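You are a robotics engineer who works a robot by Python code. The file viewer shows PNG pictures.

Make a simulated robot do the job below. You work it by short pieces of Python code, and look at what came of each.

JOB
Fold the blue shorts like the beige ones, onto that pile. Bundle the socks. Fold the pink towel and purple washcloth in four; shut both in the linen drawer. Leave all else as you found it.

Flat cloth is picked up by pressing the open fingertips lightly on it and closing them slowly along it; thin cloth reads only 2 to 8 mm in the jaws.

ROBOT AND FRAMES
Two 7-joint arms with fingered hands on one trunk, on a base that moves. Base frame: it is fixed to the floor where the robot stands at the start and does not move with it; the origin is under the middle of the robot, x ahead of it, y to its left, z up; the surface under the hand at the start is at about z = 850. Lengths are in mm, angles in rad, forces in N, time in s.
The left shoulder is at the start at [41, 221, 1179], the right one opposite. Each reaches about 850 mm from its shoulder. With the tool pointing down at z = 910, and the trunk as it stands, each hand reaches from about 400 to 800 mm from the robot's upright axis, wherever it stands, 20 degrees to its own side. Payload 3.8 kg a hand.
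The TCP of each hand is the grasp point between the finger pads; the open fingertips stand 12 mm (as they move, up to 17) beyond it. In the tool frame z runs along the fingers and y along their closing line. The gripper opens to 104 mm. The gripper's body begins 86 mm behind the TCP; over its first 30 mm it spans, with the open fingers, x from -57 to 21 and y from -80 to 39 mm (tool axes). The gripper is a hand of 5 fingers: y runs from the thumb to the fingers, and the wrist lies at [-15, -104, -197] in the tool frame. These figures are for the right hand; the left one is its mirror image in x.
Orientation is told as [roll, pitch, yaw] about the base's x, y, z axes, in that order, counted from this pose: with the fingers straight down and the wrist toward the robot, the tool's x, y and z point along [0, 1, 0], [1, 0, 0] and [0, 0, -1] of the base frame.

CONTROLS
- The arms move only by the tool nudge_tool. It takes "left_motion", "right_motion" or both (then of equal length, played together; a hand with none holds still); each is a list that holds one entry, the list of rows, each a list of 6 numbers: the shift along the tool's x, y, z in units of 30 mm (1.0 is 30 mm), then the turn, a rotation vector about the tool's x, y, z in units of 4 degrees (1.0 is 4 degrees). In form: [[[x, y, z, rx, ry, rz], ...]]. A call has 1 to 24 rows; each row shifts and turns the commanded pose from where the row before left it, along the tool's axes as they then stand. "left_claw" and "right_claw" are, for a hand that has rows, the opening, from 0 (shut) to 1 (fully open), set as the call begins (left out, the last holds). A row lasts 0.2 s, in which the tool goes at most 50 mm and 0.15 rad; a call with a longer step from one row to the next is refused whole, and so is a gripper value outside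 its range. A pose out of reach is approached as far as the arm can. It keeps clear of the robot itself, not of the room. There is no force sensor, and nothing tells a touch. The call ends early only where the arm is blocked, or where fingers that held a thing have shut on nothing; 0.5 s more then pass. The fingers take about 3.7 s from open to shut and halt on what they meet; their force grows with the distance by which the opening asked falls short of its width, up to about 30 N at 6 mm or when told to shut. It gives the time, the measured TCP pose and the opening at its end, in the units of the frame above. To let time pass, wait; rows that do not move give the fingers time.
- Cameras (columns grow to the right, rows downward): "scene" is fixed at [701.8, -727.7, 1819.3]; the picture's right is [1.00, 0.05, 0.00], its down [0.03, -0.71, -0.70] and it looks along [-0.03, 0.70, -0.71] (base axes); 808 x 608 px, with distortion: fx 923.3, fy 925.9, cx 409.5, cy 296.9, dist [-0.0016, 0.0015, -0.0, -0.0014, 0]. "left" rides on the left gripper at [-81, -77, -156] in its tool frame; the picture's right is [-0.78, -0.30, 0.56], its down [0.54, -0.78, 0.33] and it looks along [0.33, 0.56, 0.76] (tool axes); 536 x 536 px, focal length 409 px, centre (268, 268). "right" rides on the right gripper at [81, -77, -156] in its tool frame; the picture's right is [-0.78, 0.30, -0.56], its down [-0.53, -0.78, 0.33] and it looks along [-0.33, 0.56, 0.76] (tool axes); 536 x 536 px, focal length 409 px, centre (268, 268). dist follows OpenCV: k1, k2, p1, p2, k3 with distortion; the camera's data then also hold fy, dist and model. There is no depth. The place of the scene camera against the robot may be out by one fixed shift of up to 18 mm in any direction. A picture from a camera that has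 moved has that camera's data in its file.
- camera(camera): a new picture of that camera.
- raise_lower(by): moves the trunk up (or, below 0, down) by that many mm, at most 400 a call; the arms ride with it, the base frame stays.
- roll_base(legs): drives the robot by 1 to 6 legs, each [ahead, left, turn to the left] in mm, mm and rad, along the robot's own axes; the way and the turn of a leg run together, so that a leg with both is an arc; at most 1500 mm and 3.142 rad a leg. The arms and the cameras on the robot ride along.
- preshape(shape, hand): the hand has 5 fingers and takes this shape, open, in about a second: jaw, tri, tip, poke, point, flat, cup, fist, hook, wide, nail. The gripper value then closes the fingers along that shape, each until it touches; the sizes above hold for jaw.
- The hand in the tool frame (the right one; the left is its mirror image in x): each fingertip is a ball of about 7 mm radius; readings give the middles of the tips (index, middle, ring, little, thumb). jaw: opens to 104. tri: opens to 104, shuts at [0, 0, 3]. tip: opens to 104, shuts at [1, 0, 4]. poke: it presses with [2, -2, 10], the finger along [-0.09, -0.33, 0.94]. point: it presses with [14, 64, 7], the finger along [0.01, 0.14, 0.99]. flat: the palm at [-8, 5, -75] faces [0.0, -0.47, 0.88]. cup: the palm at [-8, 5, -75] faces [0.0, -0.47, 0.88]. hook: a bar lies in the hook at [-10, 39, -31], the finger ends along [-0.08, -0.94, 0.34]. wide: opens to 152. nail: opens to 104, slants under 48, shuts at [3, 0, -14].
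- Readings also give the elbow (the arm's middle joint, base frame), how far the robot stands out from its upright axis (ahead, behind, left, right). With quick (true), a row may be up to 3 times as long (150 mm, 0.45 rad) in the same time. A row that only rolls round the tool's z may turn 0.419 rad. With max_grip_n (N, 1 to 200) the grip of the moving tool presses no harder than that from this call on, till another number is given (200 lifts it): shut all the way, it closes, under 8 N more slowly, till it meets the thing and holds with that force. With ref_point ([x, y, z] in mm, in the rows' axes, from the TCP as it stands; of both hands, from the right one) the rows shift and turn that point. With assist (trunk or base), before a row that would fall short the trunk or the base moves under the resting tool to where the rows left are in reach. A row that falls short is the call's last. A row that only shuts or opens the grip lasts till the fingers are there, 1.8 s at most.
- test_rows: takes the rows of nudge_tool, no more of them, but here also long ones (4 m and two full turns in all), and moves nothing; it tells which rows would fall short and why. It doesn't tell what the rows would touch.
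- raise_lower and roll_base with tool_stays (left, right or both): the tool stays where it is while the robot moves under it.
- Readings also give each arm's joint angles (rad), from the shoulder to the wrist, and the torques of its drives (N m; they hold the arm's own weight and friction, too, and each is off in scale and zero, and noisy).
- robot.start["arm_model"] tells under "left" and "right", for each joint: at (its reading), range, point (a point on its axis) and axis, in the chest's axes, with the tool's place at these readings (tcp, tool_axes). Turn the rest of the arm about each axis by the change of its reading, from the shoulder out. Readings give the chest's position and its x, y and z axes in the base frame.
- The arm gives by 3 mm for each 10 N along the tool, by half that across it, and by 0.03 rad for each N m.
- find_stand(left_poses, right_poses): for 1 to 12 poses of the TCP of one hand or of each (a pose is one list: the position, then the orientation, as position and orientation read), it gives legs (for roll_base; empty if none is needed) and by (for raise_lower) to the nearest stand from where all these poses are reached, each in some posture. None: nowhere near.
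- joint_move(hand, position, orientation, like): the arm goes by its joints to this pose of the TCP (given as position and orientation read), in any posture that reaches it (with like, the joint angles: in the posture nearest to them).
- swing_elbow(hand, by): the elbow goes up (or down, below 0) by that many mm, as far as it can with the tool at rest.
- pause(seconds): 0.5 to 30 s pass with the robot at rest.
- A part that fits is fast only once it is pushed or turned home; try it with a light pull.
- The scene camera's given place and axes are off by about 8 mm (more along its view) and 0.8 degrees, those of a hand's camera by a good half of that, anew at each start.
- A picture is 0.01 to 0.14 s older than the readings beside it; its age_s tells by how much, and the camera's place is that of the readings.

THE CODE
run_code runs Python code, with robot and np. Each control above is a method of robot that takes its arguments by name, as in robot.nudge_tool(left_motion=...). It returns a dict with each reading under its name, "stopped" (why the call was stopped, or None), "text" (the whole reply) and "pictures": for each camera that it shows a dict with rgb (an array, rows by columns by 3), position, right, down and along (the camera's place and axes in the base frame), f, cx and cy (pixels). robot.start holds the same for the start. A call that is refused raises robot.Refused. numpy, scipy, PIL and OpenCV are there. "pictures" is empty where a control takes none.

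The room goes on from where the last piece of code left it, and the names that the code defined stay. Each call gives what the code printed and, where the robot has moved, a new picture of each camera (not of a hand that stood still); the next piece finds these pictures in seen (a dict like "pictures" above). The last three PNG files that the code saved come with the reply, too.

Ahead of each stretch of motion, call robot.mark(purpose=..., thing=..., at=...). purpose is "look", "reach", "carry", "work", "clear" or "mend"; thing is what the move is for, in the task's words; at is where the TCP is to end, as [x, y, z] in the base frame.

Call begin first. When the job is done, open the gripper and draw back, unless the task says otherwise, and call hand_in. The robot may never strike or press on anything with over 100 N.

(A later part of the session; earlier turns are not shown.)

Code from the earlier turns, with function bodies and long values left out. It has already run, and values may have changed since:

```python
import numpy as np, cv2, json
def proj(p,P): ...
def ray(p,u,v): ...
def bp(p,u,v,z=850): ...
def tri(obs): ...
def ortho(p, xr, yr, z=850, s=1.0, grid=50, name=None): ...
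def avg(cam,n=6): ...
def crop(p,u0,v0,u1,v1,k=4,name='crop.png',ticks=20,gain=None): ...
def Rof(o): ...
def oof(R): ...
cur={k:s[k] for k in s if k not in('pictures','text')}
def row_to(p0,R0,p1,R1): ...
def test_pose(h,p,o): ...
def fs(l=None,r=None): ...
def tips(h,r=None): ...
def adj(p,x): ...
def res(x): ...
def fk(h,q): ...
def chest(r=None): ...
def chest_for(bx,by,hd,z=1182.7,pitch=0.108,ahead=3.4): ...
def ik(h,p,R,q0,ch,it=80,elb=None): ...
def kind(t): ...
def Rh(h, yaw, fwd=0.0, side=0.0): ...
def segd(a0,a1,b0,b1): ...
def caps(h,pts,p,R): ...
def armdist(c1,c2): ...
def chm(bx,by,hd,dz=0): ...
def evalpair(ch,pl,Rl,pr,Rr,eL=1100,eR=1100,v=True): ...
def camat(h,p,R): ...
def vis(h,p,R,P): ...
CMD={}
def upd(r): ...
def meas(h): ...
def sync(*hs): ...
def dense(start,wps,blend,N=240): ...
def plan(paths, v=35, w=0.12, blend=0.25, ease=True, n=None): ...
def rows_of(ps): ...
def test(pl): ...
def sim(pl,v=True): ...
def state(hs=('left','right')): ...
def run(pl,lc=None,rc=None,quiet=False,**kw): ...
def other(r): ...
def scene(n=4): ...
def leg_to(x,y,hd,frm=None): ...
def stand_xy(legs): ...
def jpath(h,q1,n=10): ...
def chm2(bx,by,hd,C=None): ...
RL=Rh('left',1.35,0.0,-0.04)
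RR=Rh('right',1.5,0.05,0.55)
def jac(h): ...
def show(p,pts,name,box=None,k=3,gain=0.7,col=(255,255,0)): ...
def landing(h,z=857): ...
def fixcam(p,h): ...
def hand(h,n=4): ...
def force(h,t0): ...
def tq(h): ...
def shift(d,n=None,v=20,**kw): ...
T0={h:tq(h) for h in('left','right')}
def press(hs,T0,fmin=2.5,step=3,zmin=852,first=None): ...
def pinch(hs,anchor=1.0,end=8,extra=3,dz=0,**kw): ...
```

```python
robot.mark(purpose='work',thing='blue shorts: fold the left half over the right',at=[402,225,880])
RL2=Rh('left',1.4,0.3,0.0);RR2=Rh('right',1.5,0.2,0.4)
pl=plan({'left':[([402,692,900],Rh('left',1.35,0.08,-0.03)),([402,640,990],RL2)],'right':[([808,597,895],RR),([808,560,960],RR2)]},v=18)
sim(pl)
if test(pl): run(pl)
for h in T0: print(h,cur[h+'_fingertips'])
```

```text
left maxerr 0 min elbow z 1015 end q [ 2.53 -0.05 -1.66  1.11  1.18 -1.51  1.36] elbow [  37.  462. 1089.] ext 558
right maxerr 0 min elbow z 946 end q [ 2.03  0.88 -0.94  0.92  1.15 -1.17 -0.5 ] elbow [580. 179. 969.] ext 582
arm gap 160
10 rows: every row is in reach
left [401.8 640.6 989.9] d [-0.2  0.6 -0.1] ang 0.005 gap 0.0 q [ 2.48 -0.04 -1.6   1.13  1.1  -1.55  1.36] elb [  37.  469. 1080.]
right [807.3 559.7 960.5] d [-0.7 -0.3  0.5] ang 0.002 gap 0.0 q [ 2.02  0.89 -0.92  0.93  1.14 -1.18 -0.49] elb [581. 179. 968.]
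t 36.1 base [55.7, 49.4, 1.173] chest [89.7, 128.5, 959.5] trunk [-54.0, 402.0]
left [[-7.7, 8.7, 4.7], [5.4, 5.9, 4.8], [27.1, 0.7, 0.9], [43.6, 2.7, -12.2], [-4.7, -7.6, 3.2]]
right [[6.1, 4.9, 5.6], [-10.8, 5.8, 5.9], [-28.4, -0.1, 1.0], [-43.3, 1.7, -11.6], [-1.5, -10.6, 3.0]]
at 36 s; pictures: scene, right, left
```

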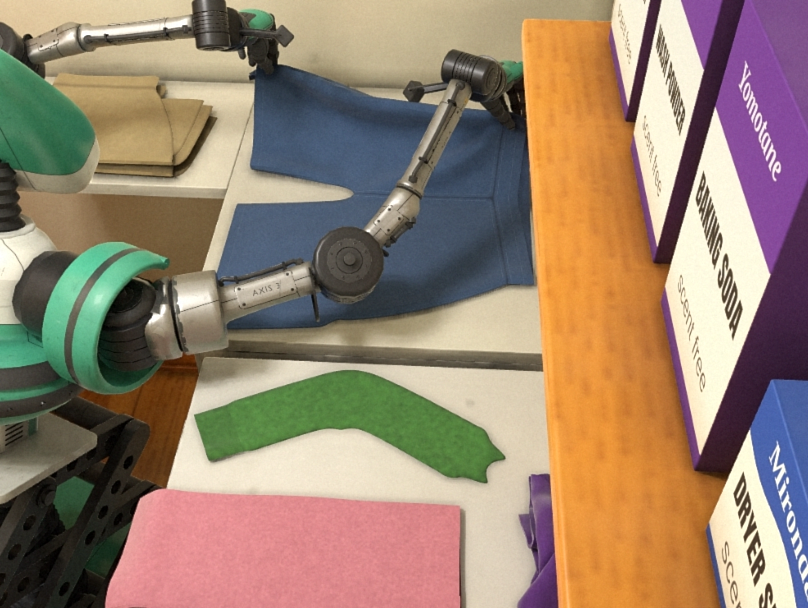

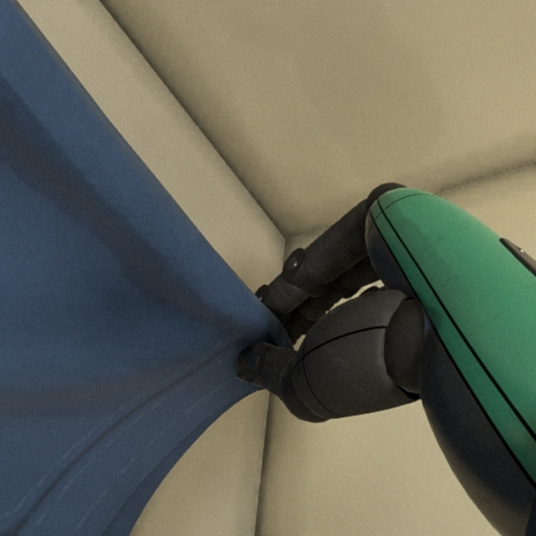

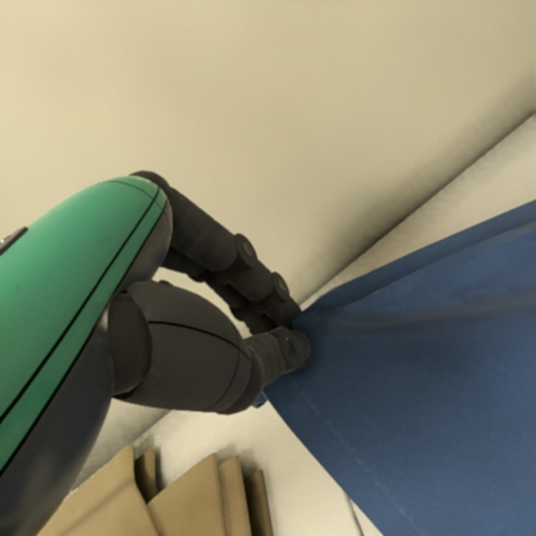

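```python
bx,by,hd=cur['robot x, y, heading']
other(robot.roll_base(legs=[leg_to(bx,by-225,hd)]))
for h in T0: print(h,cur[h+'_fingertips'])
S=scene();ortho(S,(300,900),(50,800),860,1.6,name='o_scene.png');
```

```text
STOPPED stopped in leg 1: the robot was blocked; the commanded pose is now the measured one
left [397.4 575.3 989.6] d [0. 0. 0.] ang 0.000 gap 0.0 q [ 2.48 -0.04 -1.6   1.13  1.1  -1.55  1.35] elb [  34.  402. 1080.]
right [803.5 496.5 959.9] d [0. 0. 0.] ang 0.000 gap 0.0 q [ 2.02  0.89 -0.92  0.93  1.14 -1.18 -0.49] elb [578. 115. 967.]
t 42.5 base [55.2, -19.8, 1.172] chest [87.3, 62.3, 959.6] trunk [-55.0, 401.0]
left [[-7.7, 8.7, 4.7], [5.4, 5.9, 4.8], [27.1, 0.7, 0.9], [43.6, 2.7, -12.2], [-4.7, -7.6, 3.2]]
right [[6.1, 4.9, 5.6], [-10.8, 5.8, 5.9], [-28.4, -0.1, 1.0], [-43.3, 1.7, -11.6], [-1.5, -10.6, 3.0]]
at 43 s; pictures: scene, right, left, o_scene.png
```

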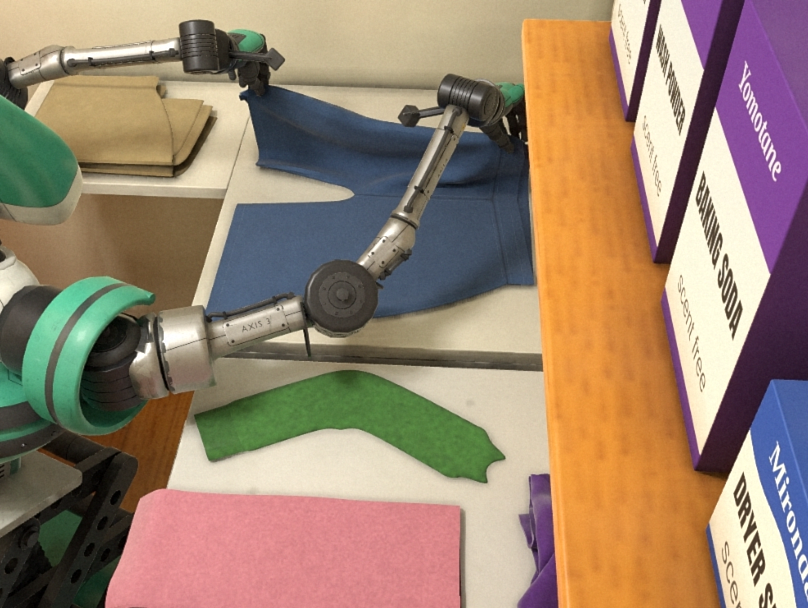

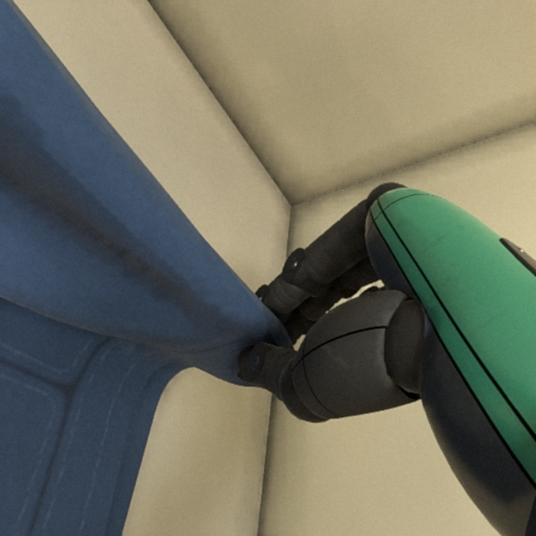

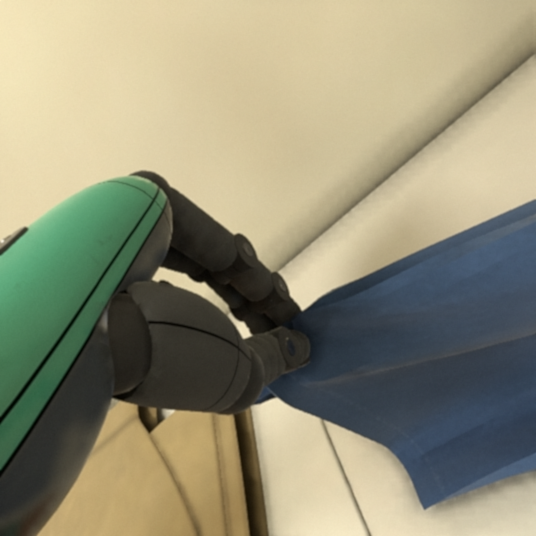

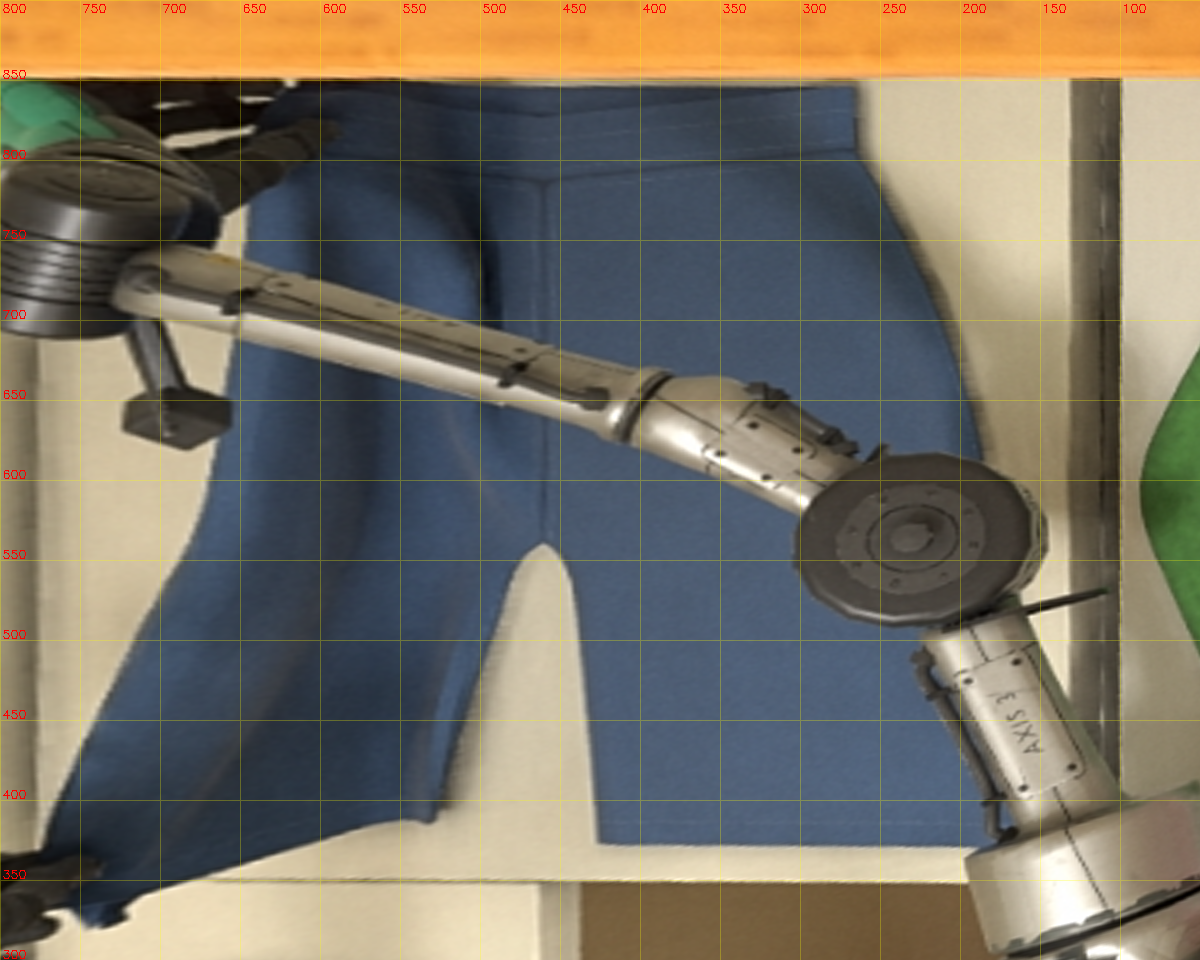

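```python
QL=np.array(cur['left_joint angles']);QR=np.array(cur['right_joint angles'])
A=([400,440,1000],Rh('left',1.3,0.3));B=([808,385,945],Rh('right',1.4,0.35,0.35))
print('now');evalpair(chest(),*A,*B,eL=1080,eR=990)
for st in ((10,-100,1.0),(10,-150,1.0),(10,-150,1.1),(10,-100,0.9),(10,-190,1.15)):
    print(st);evalpair(chm2(*st),*A,*B,eL=1080,eR=990)
    evalpair(chm2(*st),[400,232,885],Rh('left',1.3,0.45),[808,330,880],Rh('right',1.35,0.45,0.3),eL=1080,eR=990)
```

```text
now
  L err 0 0.00 ext 507 [ 2.46 -0.07 -1.38  1.44  1.06 -1.81  1.49] [  41.  398. 1080.] 
  R err 0 0.00 ext 499 [ 2.33  1.44 -1.53  1.48  1.43 -0.91 -0.22] [593. -42. 967.] gap 180
(10, -100, 1.0)
  L err 0 0.00 ext 530 [ 2.47  0.11 -1.54  1.3   1.06 -1.67  1.39] [  27.  343. 1080.] 
  R err 0 0.00 ext 599 [ 2.15  0.74 -1.33  0.75  1.48 -0.85 -0.48] [534. -14. 988.] gap 180
  L err 0 0.00 ext 459 [ 2.51 -0.22 -1.66  1.68  1.12 -1.92  2.05] [  97.  279. 1080.] 
  R err 0 0.00 ext 546 [ 2.33  1.08 -1.88  1.19  1.7  -0.48 -0.27] [ 551. -112.  989.] gap 85
(10, -150, 1.0)
  L err 0 0.00 ext 548 [ 2.48  0.12 -1.61  1.18  1.09 -1.55  1.31] [  23.  296. 1080.] 
  R err 9 0.01 ext 622 [ 2.2   0.33 -1.05  0.1   1.39 -0.84 -0.82] [ 469.   30. 1017.] gap 167
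  L err 0 0.00 ext 455 [ 2.5  -0.11 -1.71  1.7   1.08 -1.84  1.99] [  76.  253. 1080.] 
  R err 0 0.00 ext 574 [ 2.25  0.9  -1.83  0.99  1.75 -0.48 -0.31] [ 546. -109.  989.] gap 113
(10, -150, 1.1)
  L err 0 0.00 ext 571 [ 2.48 -0.06 -1.61  1.01  1.13 -1.48  1.25] [  24.  267. 1080.] 
  R err 0 0.00 ext 613 [ 2.11  0.68 -1.1   0.54  1.32 -0.89 -0.58] [515.   3. 986.] gap 180
  L err 0 0.00 ext 476 [ 2.52 -0.24 -1.69  1.59  1.08 -1.77  1.95] [  62.  232. 1080.] 
  R err 0 0.00 ext 559 [ 2.33  1.09 -1.9   1.1   1.7  -0.49 -0.28] [ 550. -112.  988.] gap 100
(10, -100, 0.9)
  L err 0 0.00 ext 507 [ 2.48  0.27 -1.56  1.43  1.07 -1.72  1.43] [  32.  365. 1080.] 
  R err 0 0.00 ext 616 [ 2.09  0.45 -1.03  0.5   1.3  -0.9  -0.62] [509.   8. 988.] gap 180
  L err 0 0.00 ext 438 [ 2.5  -0.1  -1.67  1.78  1.14 -1.98  2.1 ] [ 114.  297. 1081.] 
  R err 0 0.00 ext 562 [ 2.25  0.89 -1.81  1.09  1.74 -0.48 -0.3 ] [ 547. -110.  990.] gap 99
(10, -190, 1.15)
  L err 0 0.00 ext 600 [ 2.52 -0.21 -1.76  0.73  1.3  -1.31  1.12] [  37.  201. 1079.] 
  R err 11 0.01 ext 622 [ 2.15  0.58 -1.07  0.31  1.31 -0.86 -0.68] [489.  10. 999.] gap 180
  L err 0 0.00 ext 489 [ 2.52 -0.23 -1.74  1.53  1.06 -1.66  1.89] [  42.  195. 1080.] 
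  R err 0 0.00 ext 575 [ 2.3   1.03 -1.89  0.98  1.75 -0.49 -0.32] [ 545. -108.  988.] gap 114
at 43 s; pictures: none, as the robot has not moved
```

```python
pl=plan({'left':[([398,505,1012],Rh('left',1.35,0.3)),A],'right':[([806,440,968],Rh('right',1.45,0.28,0.38)),B]},v=16)
sim(pl)
if test(pl) and run(pl):
    bx,by,hd=cur['robot x, y, heading'];m=(15,-35,1.13)
    other(robot.roll_base(legs=[leg_to(*m),leg_to(10,-120,1.03,frm=m)],tool_stays='both'))
for h in T0: print(h,cur[h+'_fingertips'])
S=scene();ortho(S,(300,900),(50,800),860,1.6,name='o_scene.png');
```

```text
left maxerr 0 min elbow z 1080 end q [ 2.57 -0.05 -1.49  1.44  1.19 -1.72  1.54] elbow [  32.  386. 1105.] ext 507
right maxerr 0 min elbow z 943 end q [ 1.72  1.4  -0.84  1.48  1.34 -0.99 -0.24] elbow [596. -32. 944.] ext 499
arm gap 161
11 rows: every row is in reach
left [ 400.2  440.1 1001.1] d [0.2 0.1 1.1] ang 0.003 gap 0.0 q [ 2.62 -0.05 -1.54  1.44  1.25 -1.68  1.55] elb [  28.  380. 1115.]
right [808.  384.9 946.6] d [ 0.  -0.1  1.6] ang 0.006 gap 0.0 q [ 1.72  1.4  -0.82  1.48  1.33 -1.   -0.24] elb [596. -31. 943.]
t 46.8 base [55.2, -19.9, 1.172] chest [87.5, 62.3, 959.2] trunk [-55.0, 401.0]
left [ 399.1  442.7 1000. ] d [0. 0. 0.] ang 0.000 gap 0.0 q [ 2.52  0.06 -1.63  1.21  1.15 -1.57  1.37] elb [  21.  313. 1092.]
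right [808.3 386.9 946.2] d [0. 0. 0.] ang 0.000 gap 0.0 q [ 2.02  0.65 -0.9   0.66  1.16 -0.95 -0.55] elb [523.   5. 971.]
t 50.5 base [8.2, -111.9, 1.03] chest [53.1, -42.8, 960.8] trunk [-56.0, 400.0]
left [[-7.7, 8.7, 4.7], [5.4, 5.9, 4.8], [27.1, 0.7, 0.9], [43.6, 2.7, -12.2], [-4.7, -7.6, 3.2]]
right [[6.1, 4.9, 5.6], [-11.0, 6.3, 5.7], [-28.4, -0.1, 1.0], [-43.3, 1.7, -11.6], [-1.5, -10.6, 3.0]]
at 51 s; pictures: scene, right, left, o_scene.png
```

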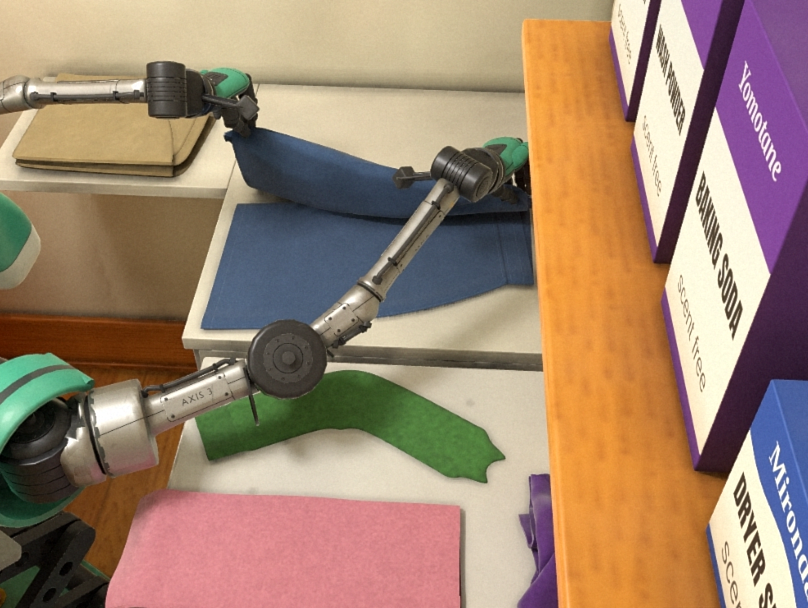

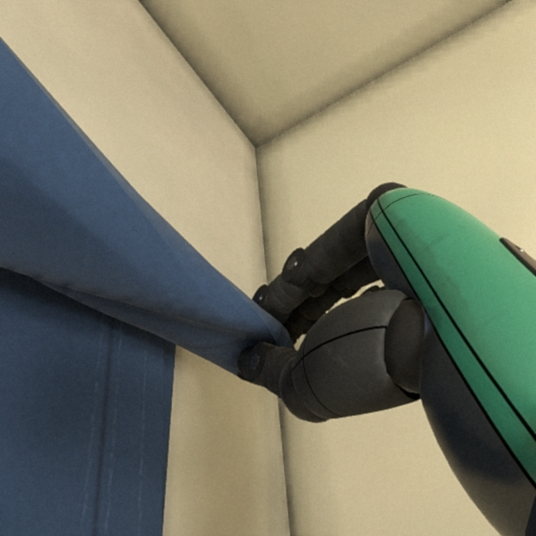

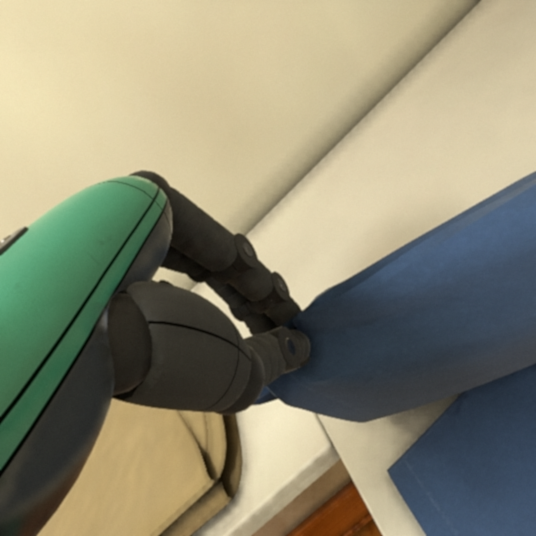

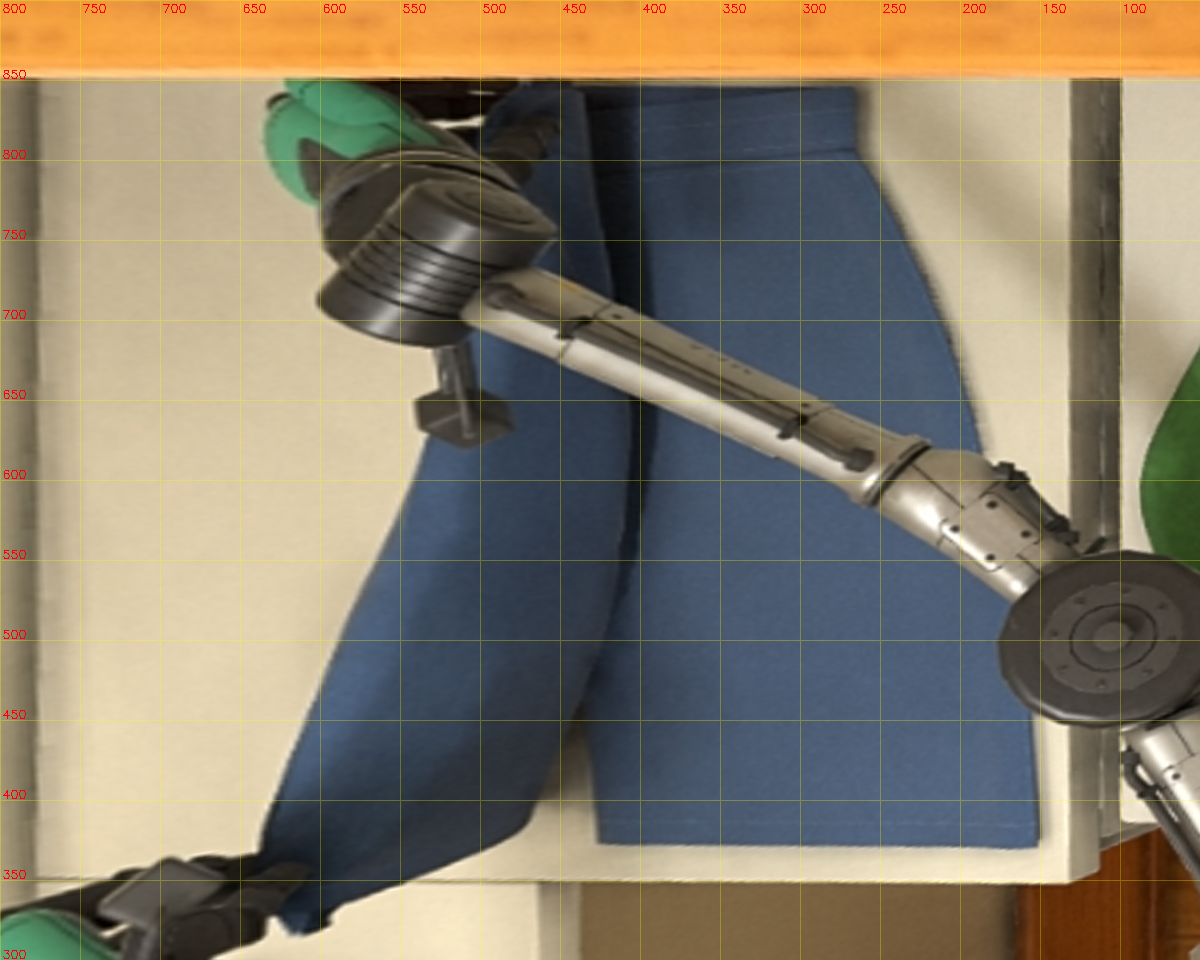

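```python
RL3=Rh('left',1.35,0.45);RR3=Rh('right',1.4,0.5,0.25)
pl=plan({'left':[([400,340,985],Rh('left',1.32,0.38)),([400,270,935],RL3),([400,250,895],RL3)],'right':[([808,375,932],Rh('right',1.4,0.42,0.3)),([808,364,912],RR3),([808,358,893],RR3)]},v=18)
sim(pl)
if test(pl): run(pl)
S=scene();ortho(S,(300,900),(50,800),860,1.6,name='o_scene.png');
```

```text
left maxerr 0 min elbow z 1084 end q [ 2.52 -0.2  -1.68  1.62  1.12 -1.88  2.  ] elbow [  82.  266. 1084.] ext 472
right maxerr 0 min elbow z 911 end q [ 1.71  0.88 -0.78  0.98  1.35 -0.79 -0.51] elbow [546. -62. 911.] ext 575
arm gap 102
15 rows: every row is in reach
STOPPED stopped in row 15 (right hand): the arm was blocked; the commanded pose is now the measured one
left [399.2 257.1 908.9] d [-0.8  7.1 13.9] ang 0.004 gap 0.0 q [ 2.52 -0.18 -1.66  1.6   1.11 -1.87  1.96] elb [  76.  268. 1089.]
right [806.5 360.3 901. ] d [-1.5  2.3  8. ] ang 0.007 gap 0.0 q [ 1.77  0.9  -0.88  0.98  1.41 -0.76 -0.5 ] elb [547. -65. 923.]
t 55.0 base [8.5, -111.5, 1.032] chest [52.5, -43.6, 962.7] trunk [-58.0, 398.0]
at 55 s; pictures: scene, right, left, o_scene.png
```

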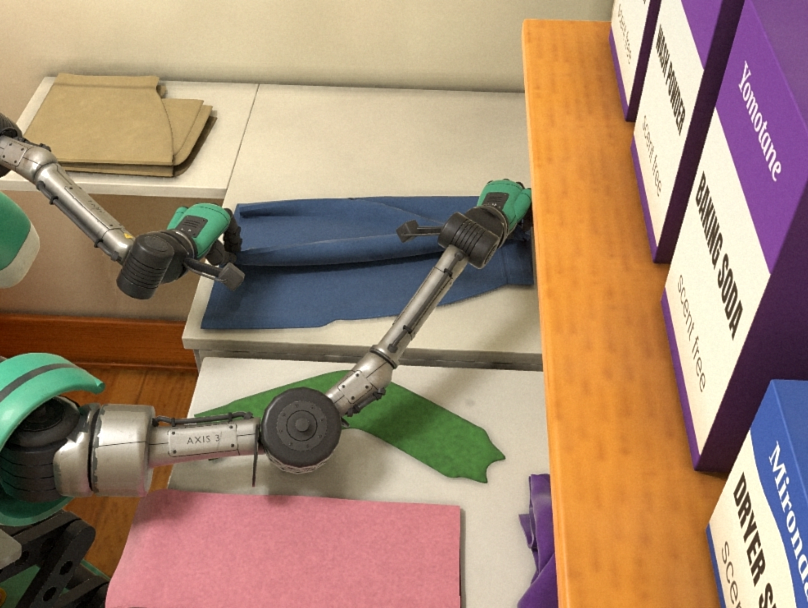

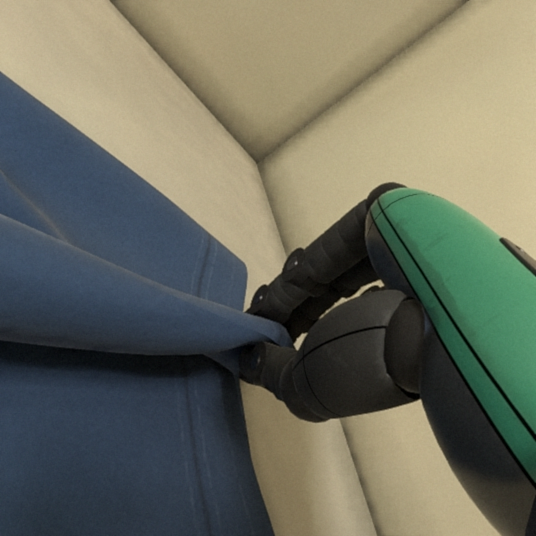

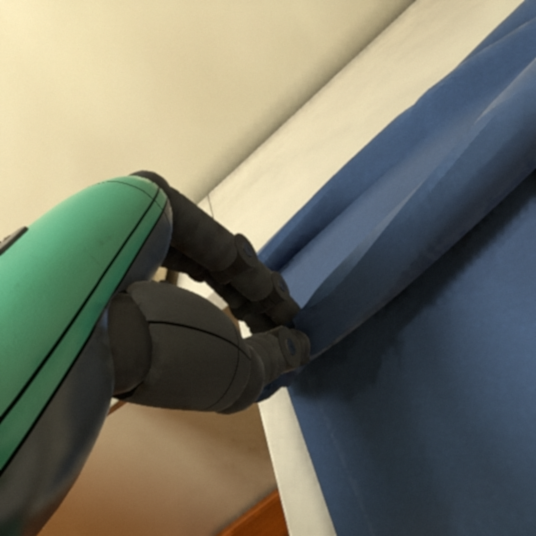

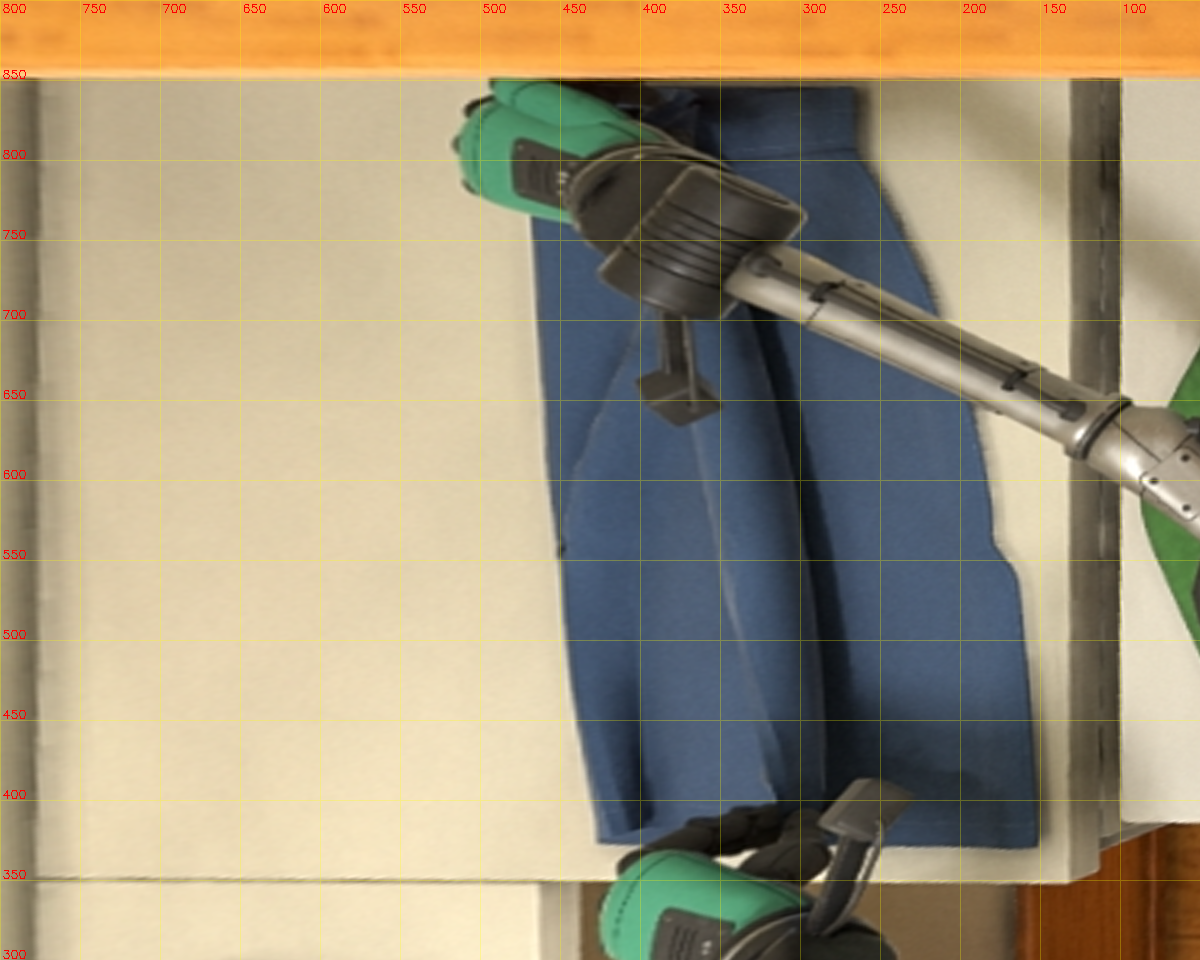

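```python
robot.mark(purpose='mend',thing='right elbow, too low over the washer',at=[806,360,901])
other(robot.swing_elbow(hand='right',by=90))
def go(paths,lc=None,rc=None,v=30,w=0.12,ez=950,blend=0.25,n=None,**kw):
    pl=plan(paths,v=v,w=w,blend=blend,n=n);res=sim(pl)
    for h,L in res.items():
        if min(l[2][3][2] for l in L)<ez: print('ELBOW LOW, not run',h);return False
    if not test(pl): return False
    return run(pl,lc=lc,rc=rc,**kw)
robot.mark(purpose='clear',thing='blue shorts',at=[400,245,900])
go({'left':[([400,246,900],RL3)],'right':[([808,352,900],RR3)]},lc=50,rc=50,n=9)
S=scene();ortho(S,(300,900),(50,600),865,2,name='o_scene.png');
```

```text
left [400.  257.5 908.3] d [0. 0. 0.] ang 0.000 gap 0.0 q [ 2.52 -0.18 -1.66  1.6   1.11 -1.87  1.96] elb [  76.  268. 1089.]
right [806.6 360.5 901. ] d [0. 0. 0.] ang 0.000 gap 0.0 q [ 2.4   0.95 -2.05  0.99  2.2  -0.43 -0.63] elb [ 545.  -82. 1010.]
t 57.2 base [8.6, -111.4, 1.032] chest [53.3, -43.1, 962.0] trunk [-58.0, 398.0]
left maxerr 0 min elbow z 1085 end q [ 2.51 -0.21 -1.66  1.61  1.12 -1.89  1.99] elbow [  83.  264. 1085.] ext 473
right maxerr 0 min elbow z 1009 end q [ 2.4   0.97 -2.05  1.01  2.2  -0.44 -0.63] elbow [ 546.  -89. 1009.] ext 572
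arm gap 94
9 rows: every row is in reach
left [399.2 245.6 899.1] d [-0.8 -0.4 -0.9] ang 0.005 gap 49.9 q [ 2.51 -0.21 -1.66  1.62  1.11 -1.89  2.  ] elb [  82.  265. 1084.]
right [807.8 350.7 899.3] d [-0.2 -1.3 -0.7] ang 0.008 gap 50.4 q [ 2.4   0.97 -2.04  1.01  2.19 -0.45 -0.63] elb [ 546.  -90. 1008.]
t 61.1 base [8.6, -111.4, 1.032] chest [53.2, -43.2, 962.1] trunk [-58.0, 398.0]
at 61 s; pictures: scene, right, left, o_scene.png
```

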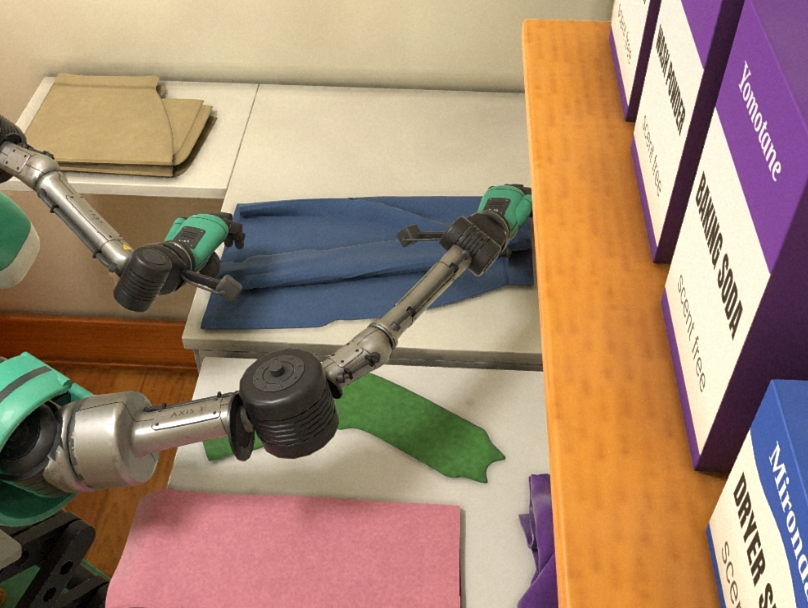

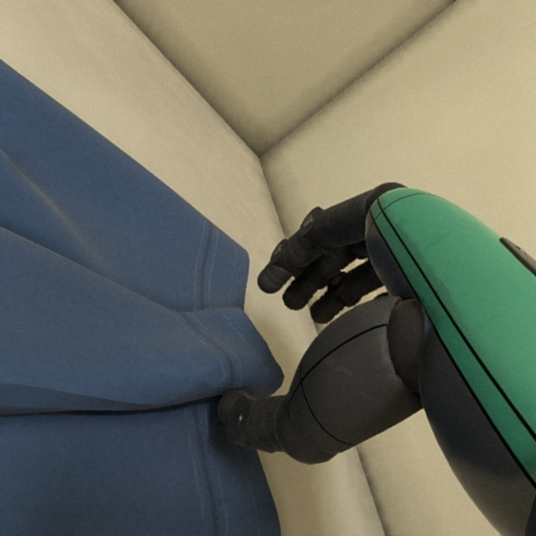

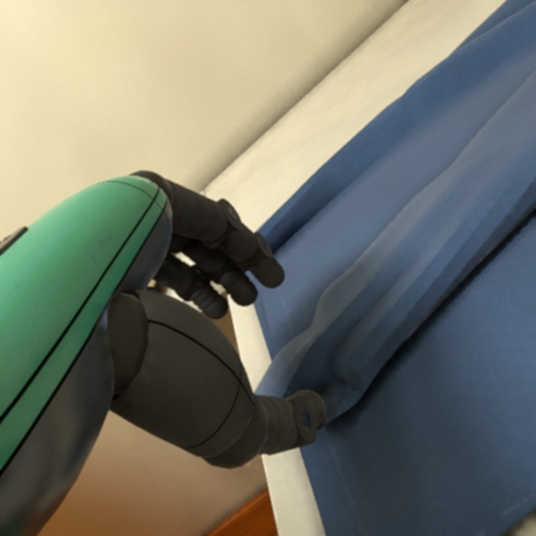

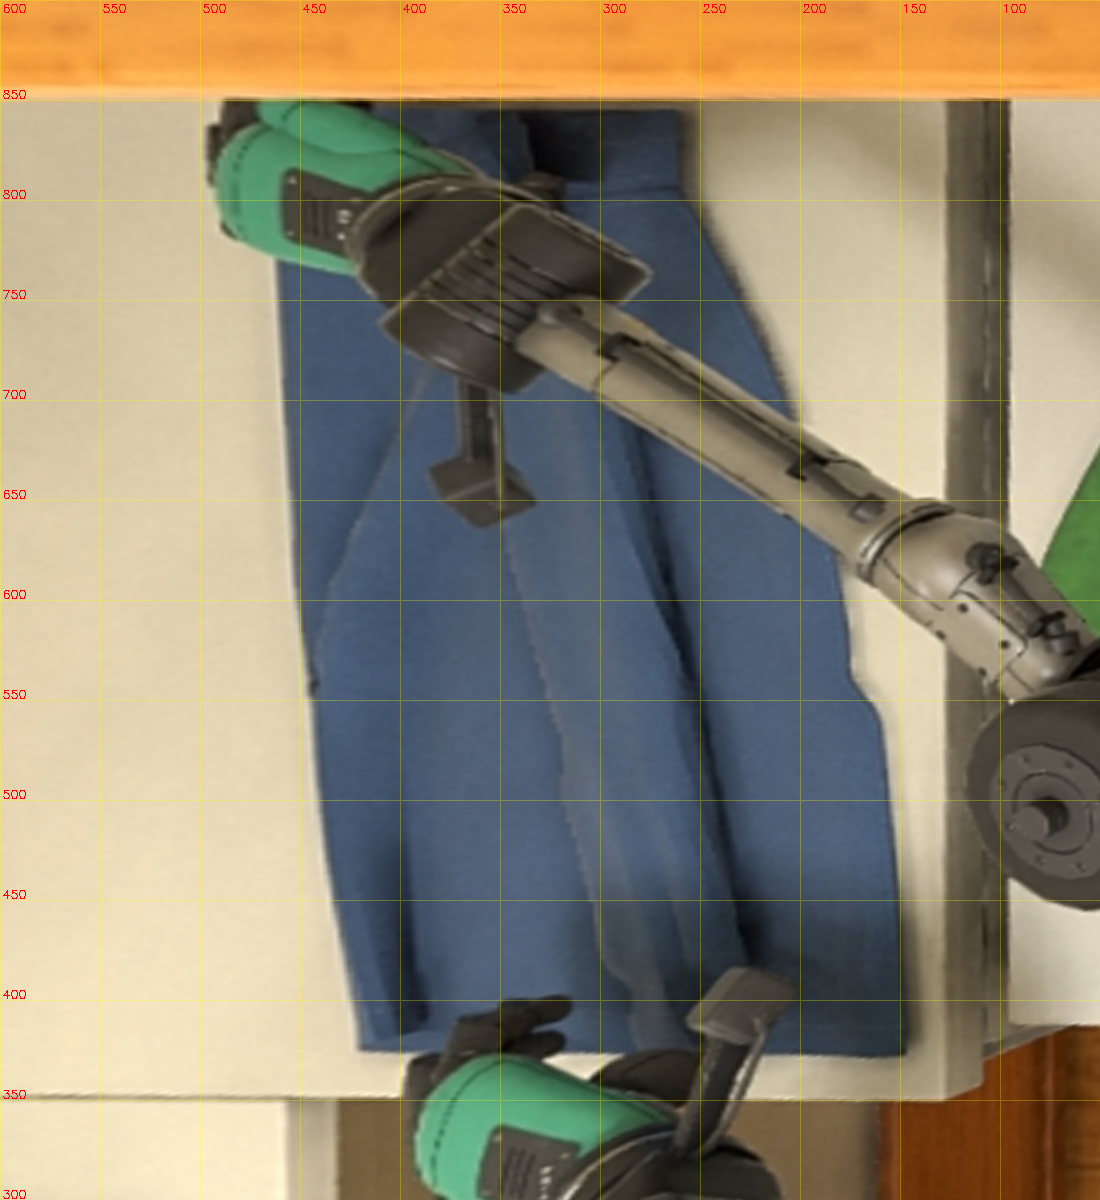

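```python
robot.mark(purpose='mend',thing='blue shorts: turned-back edge of the upper half',at=[735,335,885])
RS=Rh('right',1.5,-0.25,0.05)
go({'left':[([398,245,935],RL3),([400,420,1030],Rh('left',0.8,0.2))],'right':[([806,346,935],Rh('right',1.42,0.4,0.22)),([735,330,935],RS)]},rc=104,v=30)
S=scene();ortho(S,(300,900),(50,600),865,2,name='o_scene.png');
R5=hand('right');show(R5,landing('right',866),'c1.png',k=2)
```

```text
left maxerr 0 min elbow z 1084 end q [ 2.46  0.22 -1.45  1.28  1.32 -1.36  0.88] elbow [ -16.  339. 1084.] ext 534
right maxerr 31 min elbow z 1008 end q [ 2.41  0.46 -2.14  0.31  2.28 -1.45 -0.67] elbow [ 484.   41. 1044.] ext 622
arm gap 94
10 rows: right hand would fall short: row 7, 8, 9 (row 7: the arm is stretched; short by 8.0 mm and 0.087 rad; no clear posture reaches the last pose from here; it does with the base 100.0 mm ahead and 0.0 to the left; it does with the tool turned by [0.524, -0.035, 0.017] rad about the base axes; with assist the robot looks for a place from which the rows are in reach)
at 61 s; pictures: scene, o_scene.png, c1.png
```

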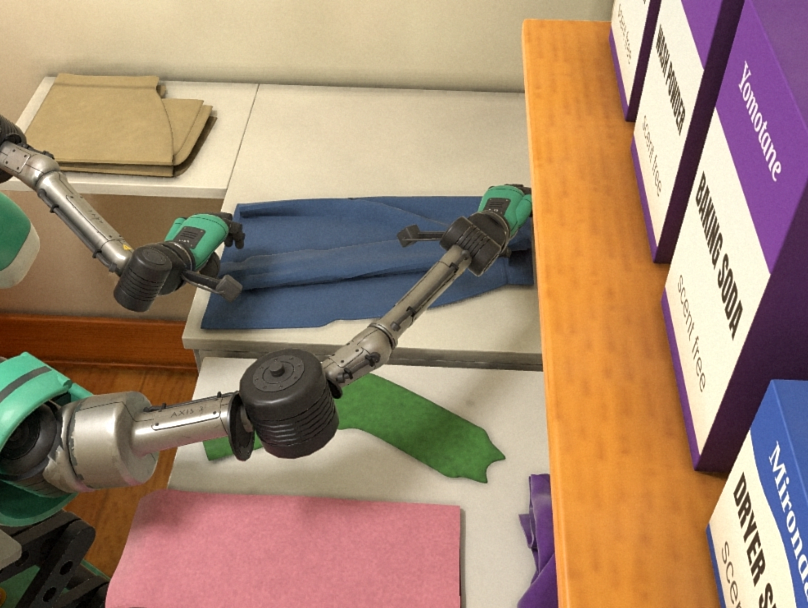

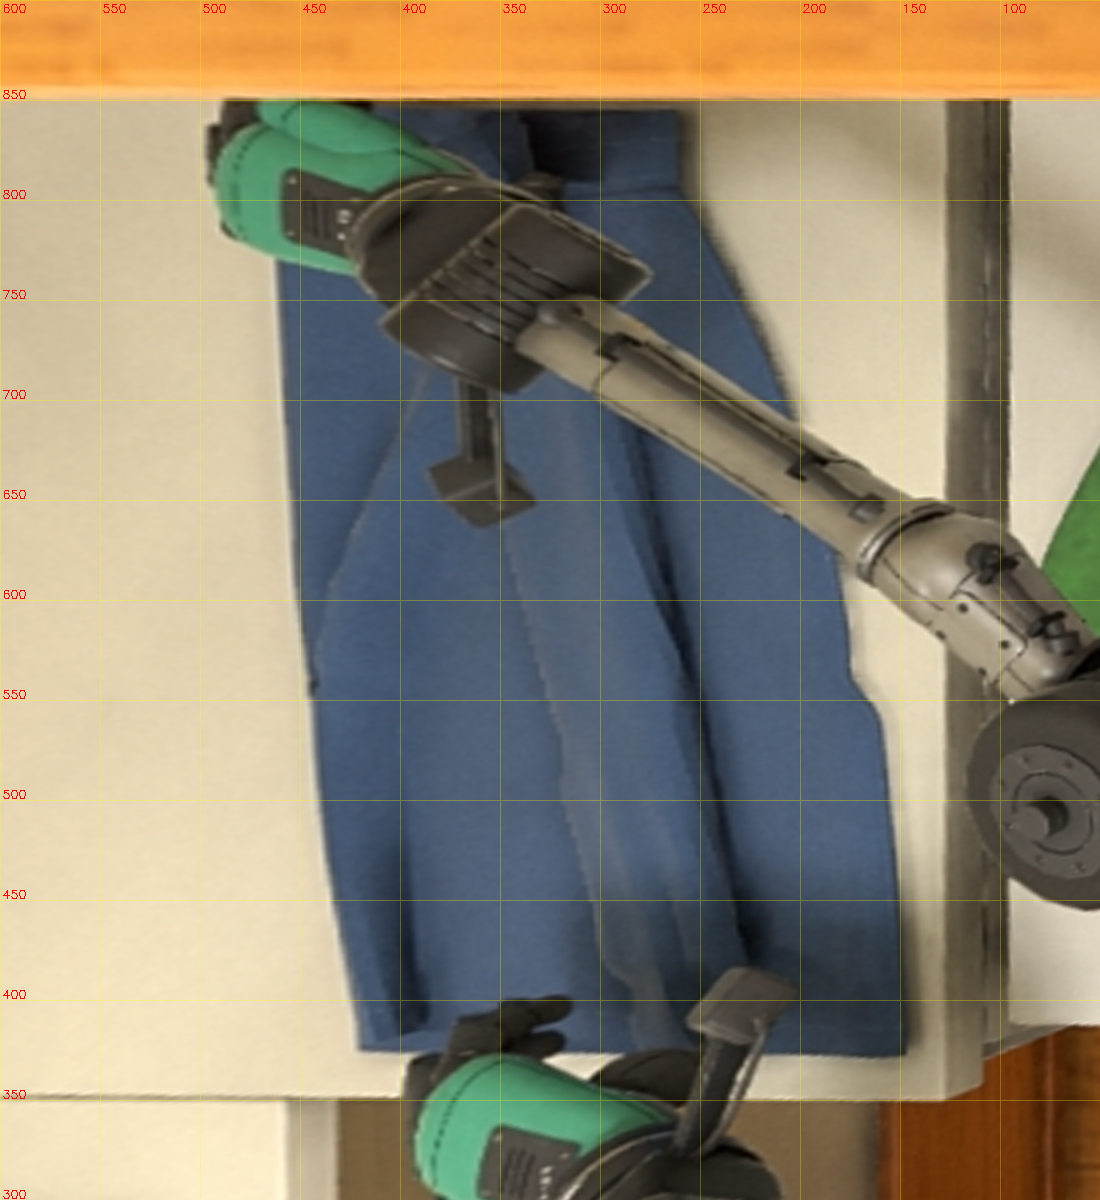

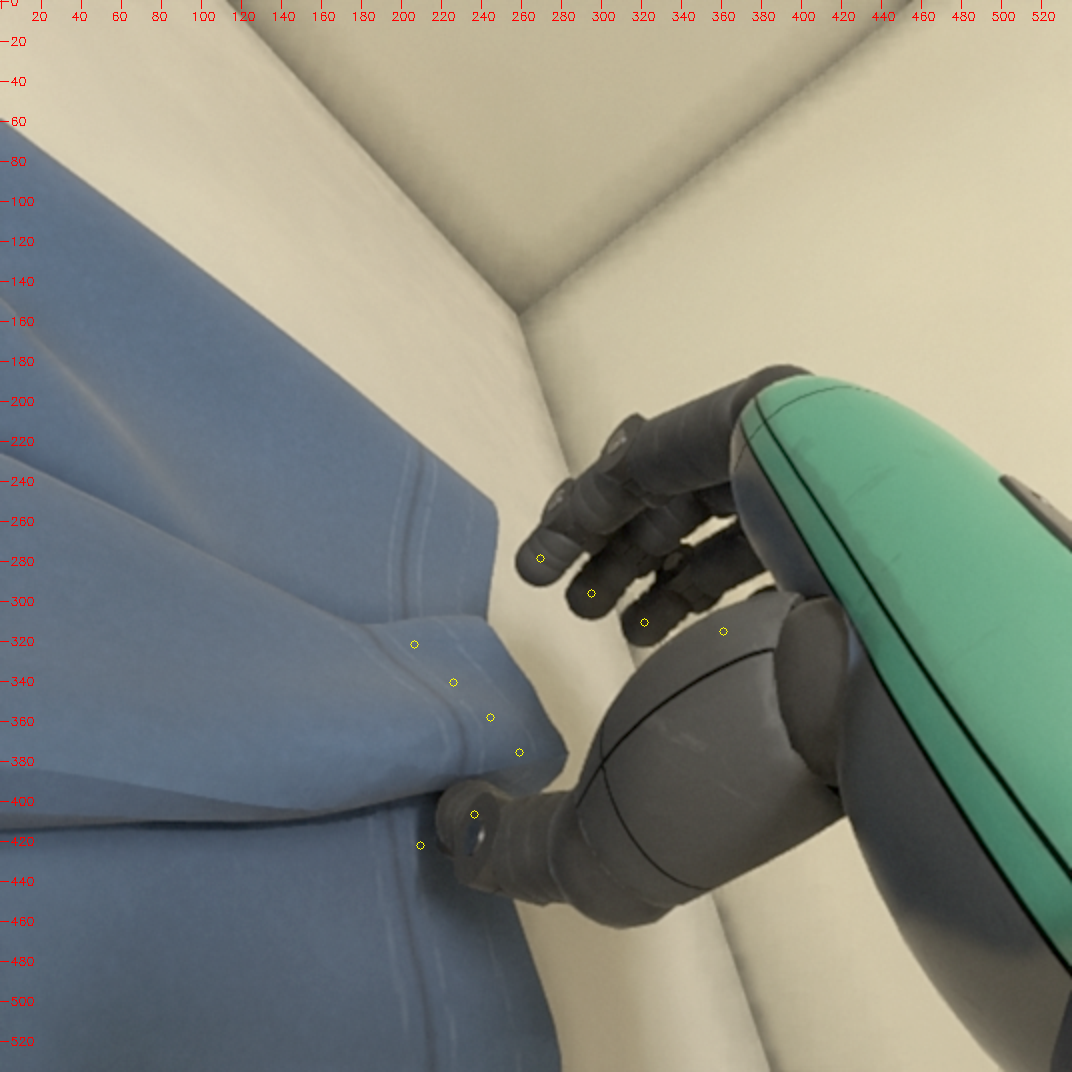

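```python
RS=Rh('right',1.4,-0.2,0.15)
robot.mark(purpose='mend',thing='blue shorts: turned-back edge of the upper half',at=[690,325,885])
go({'left':[([398,245,935],RL3),([400,420,1030],Rh('left',0.8,0.2))],'right':[([804,346,932],Rh('right',1.42,0.4,0.22)),([690,325,918],RS)]},rc=104,v=30)
S=scene();ortho(S,(300,900),(50,600),865,2,name='o_scene.png');
R5=hand('right');show(R5,landing('right',866),'c1.png',k=2)
```

```text
left maxerr 0 min elbow z 1084 end q [ 2.46  0.22 -1.45  1.28  1.32 -1.36  0.88] elbow [ -16.  339. 1084.] ext 534
right maxerr 0 min elbow z 1008 end q [ 2.59  0.62 -2.23  0.84  2.11 -1.24 -0.34] elbow [ 502.  -15. 1074.] ext 591
arm gap 94
10 rows: every row is in reach
left [ 397.9  419.9 1029.8] d [-2.1 -0.1 -0.2] ang 0.003 gap 49.9 q [ 2.45  0.22 -1.44  1.29  1.31 -1.37  0.88] elb [ -18.  341. 1084.]
right [689.3 323.9 918.2] d [-0.7 -1.1  0.2] ang 0.006 gap 101.8 q [ 2.54  0.65 -2.1   0.85  2.   -1.27 -0.31] elb [ 508.  -19. 1066.]
t 63.5 base [8.6, -111.4, 1.032] chest [52.5, -43.6, 963.6] trunk [-58.0, 398.0]
at 64 s; pictures: scene, right, left, o_scene.png, c1.png
```

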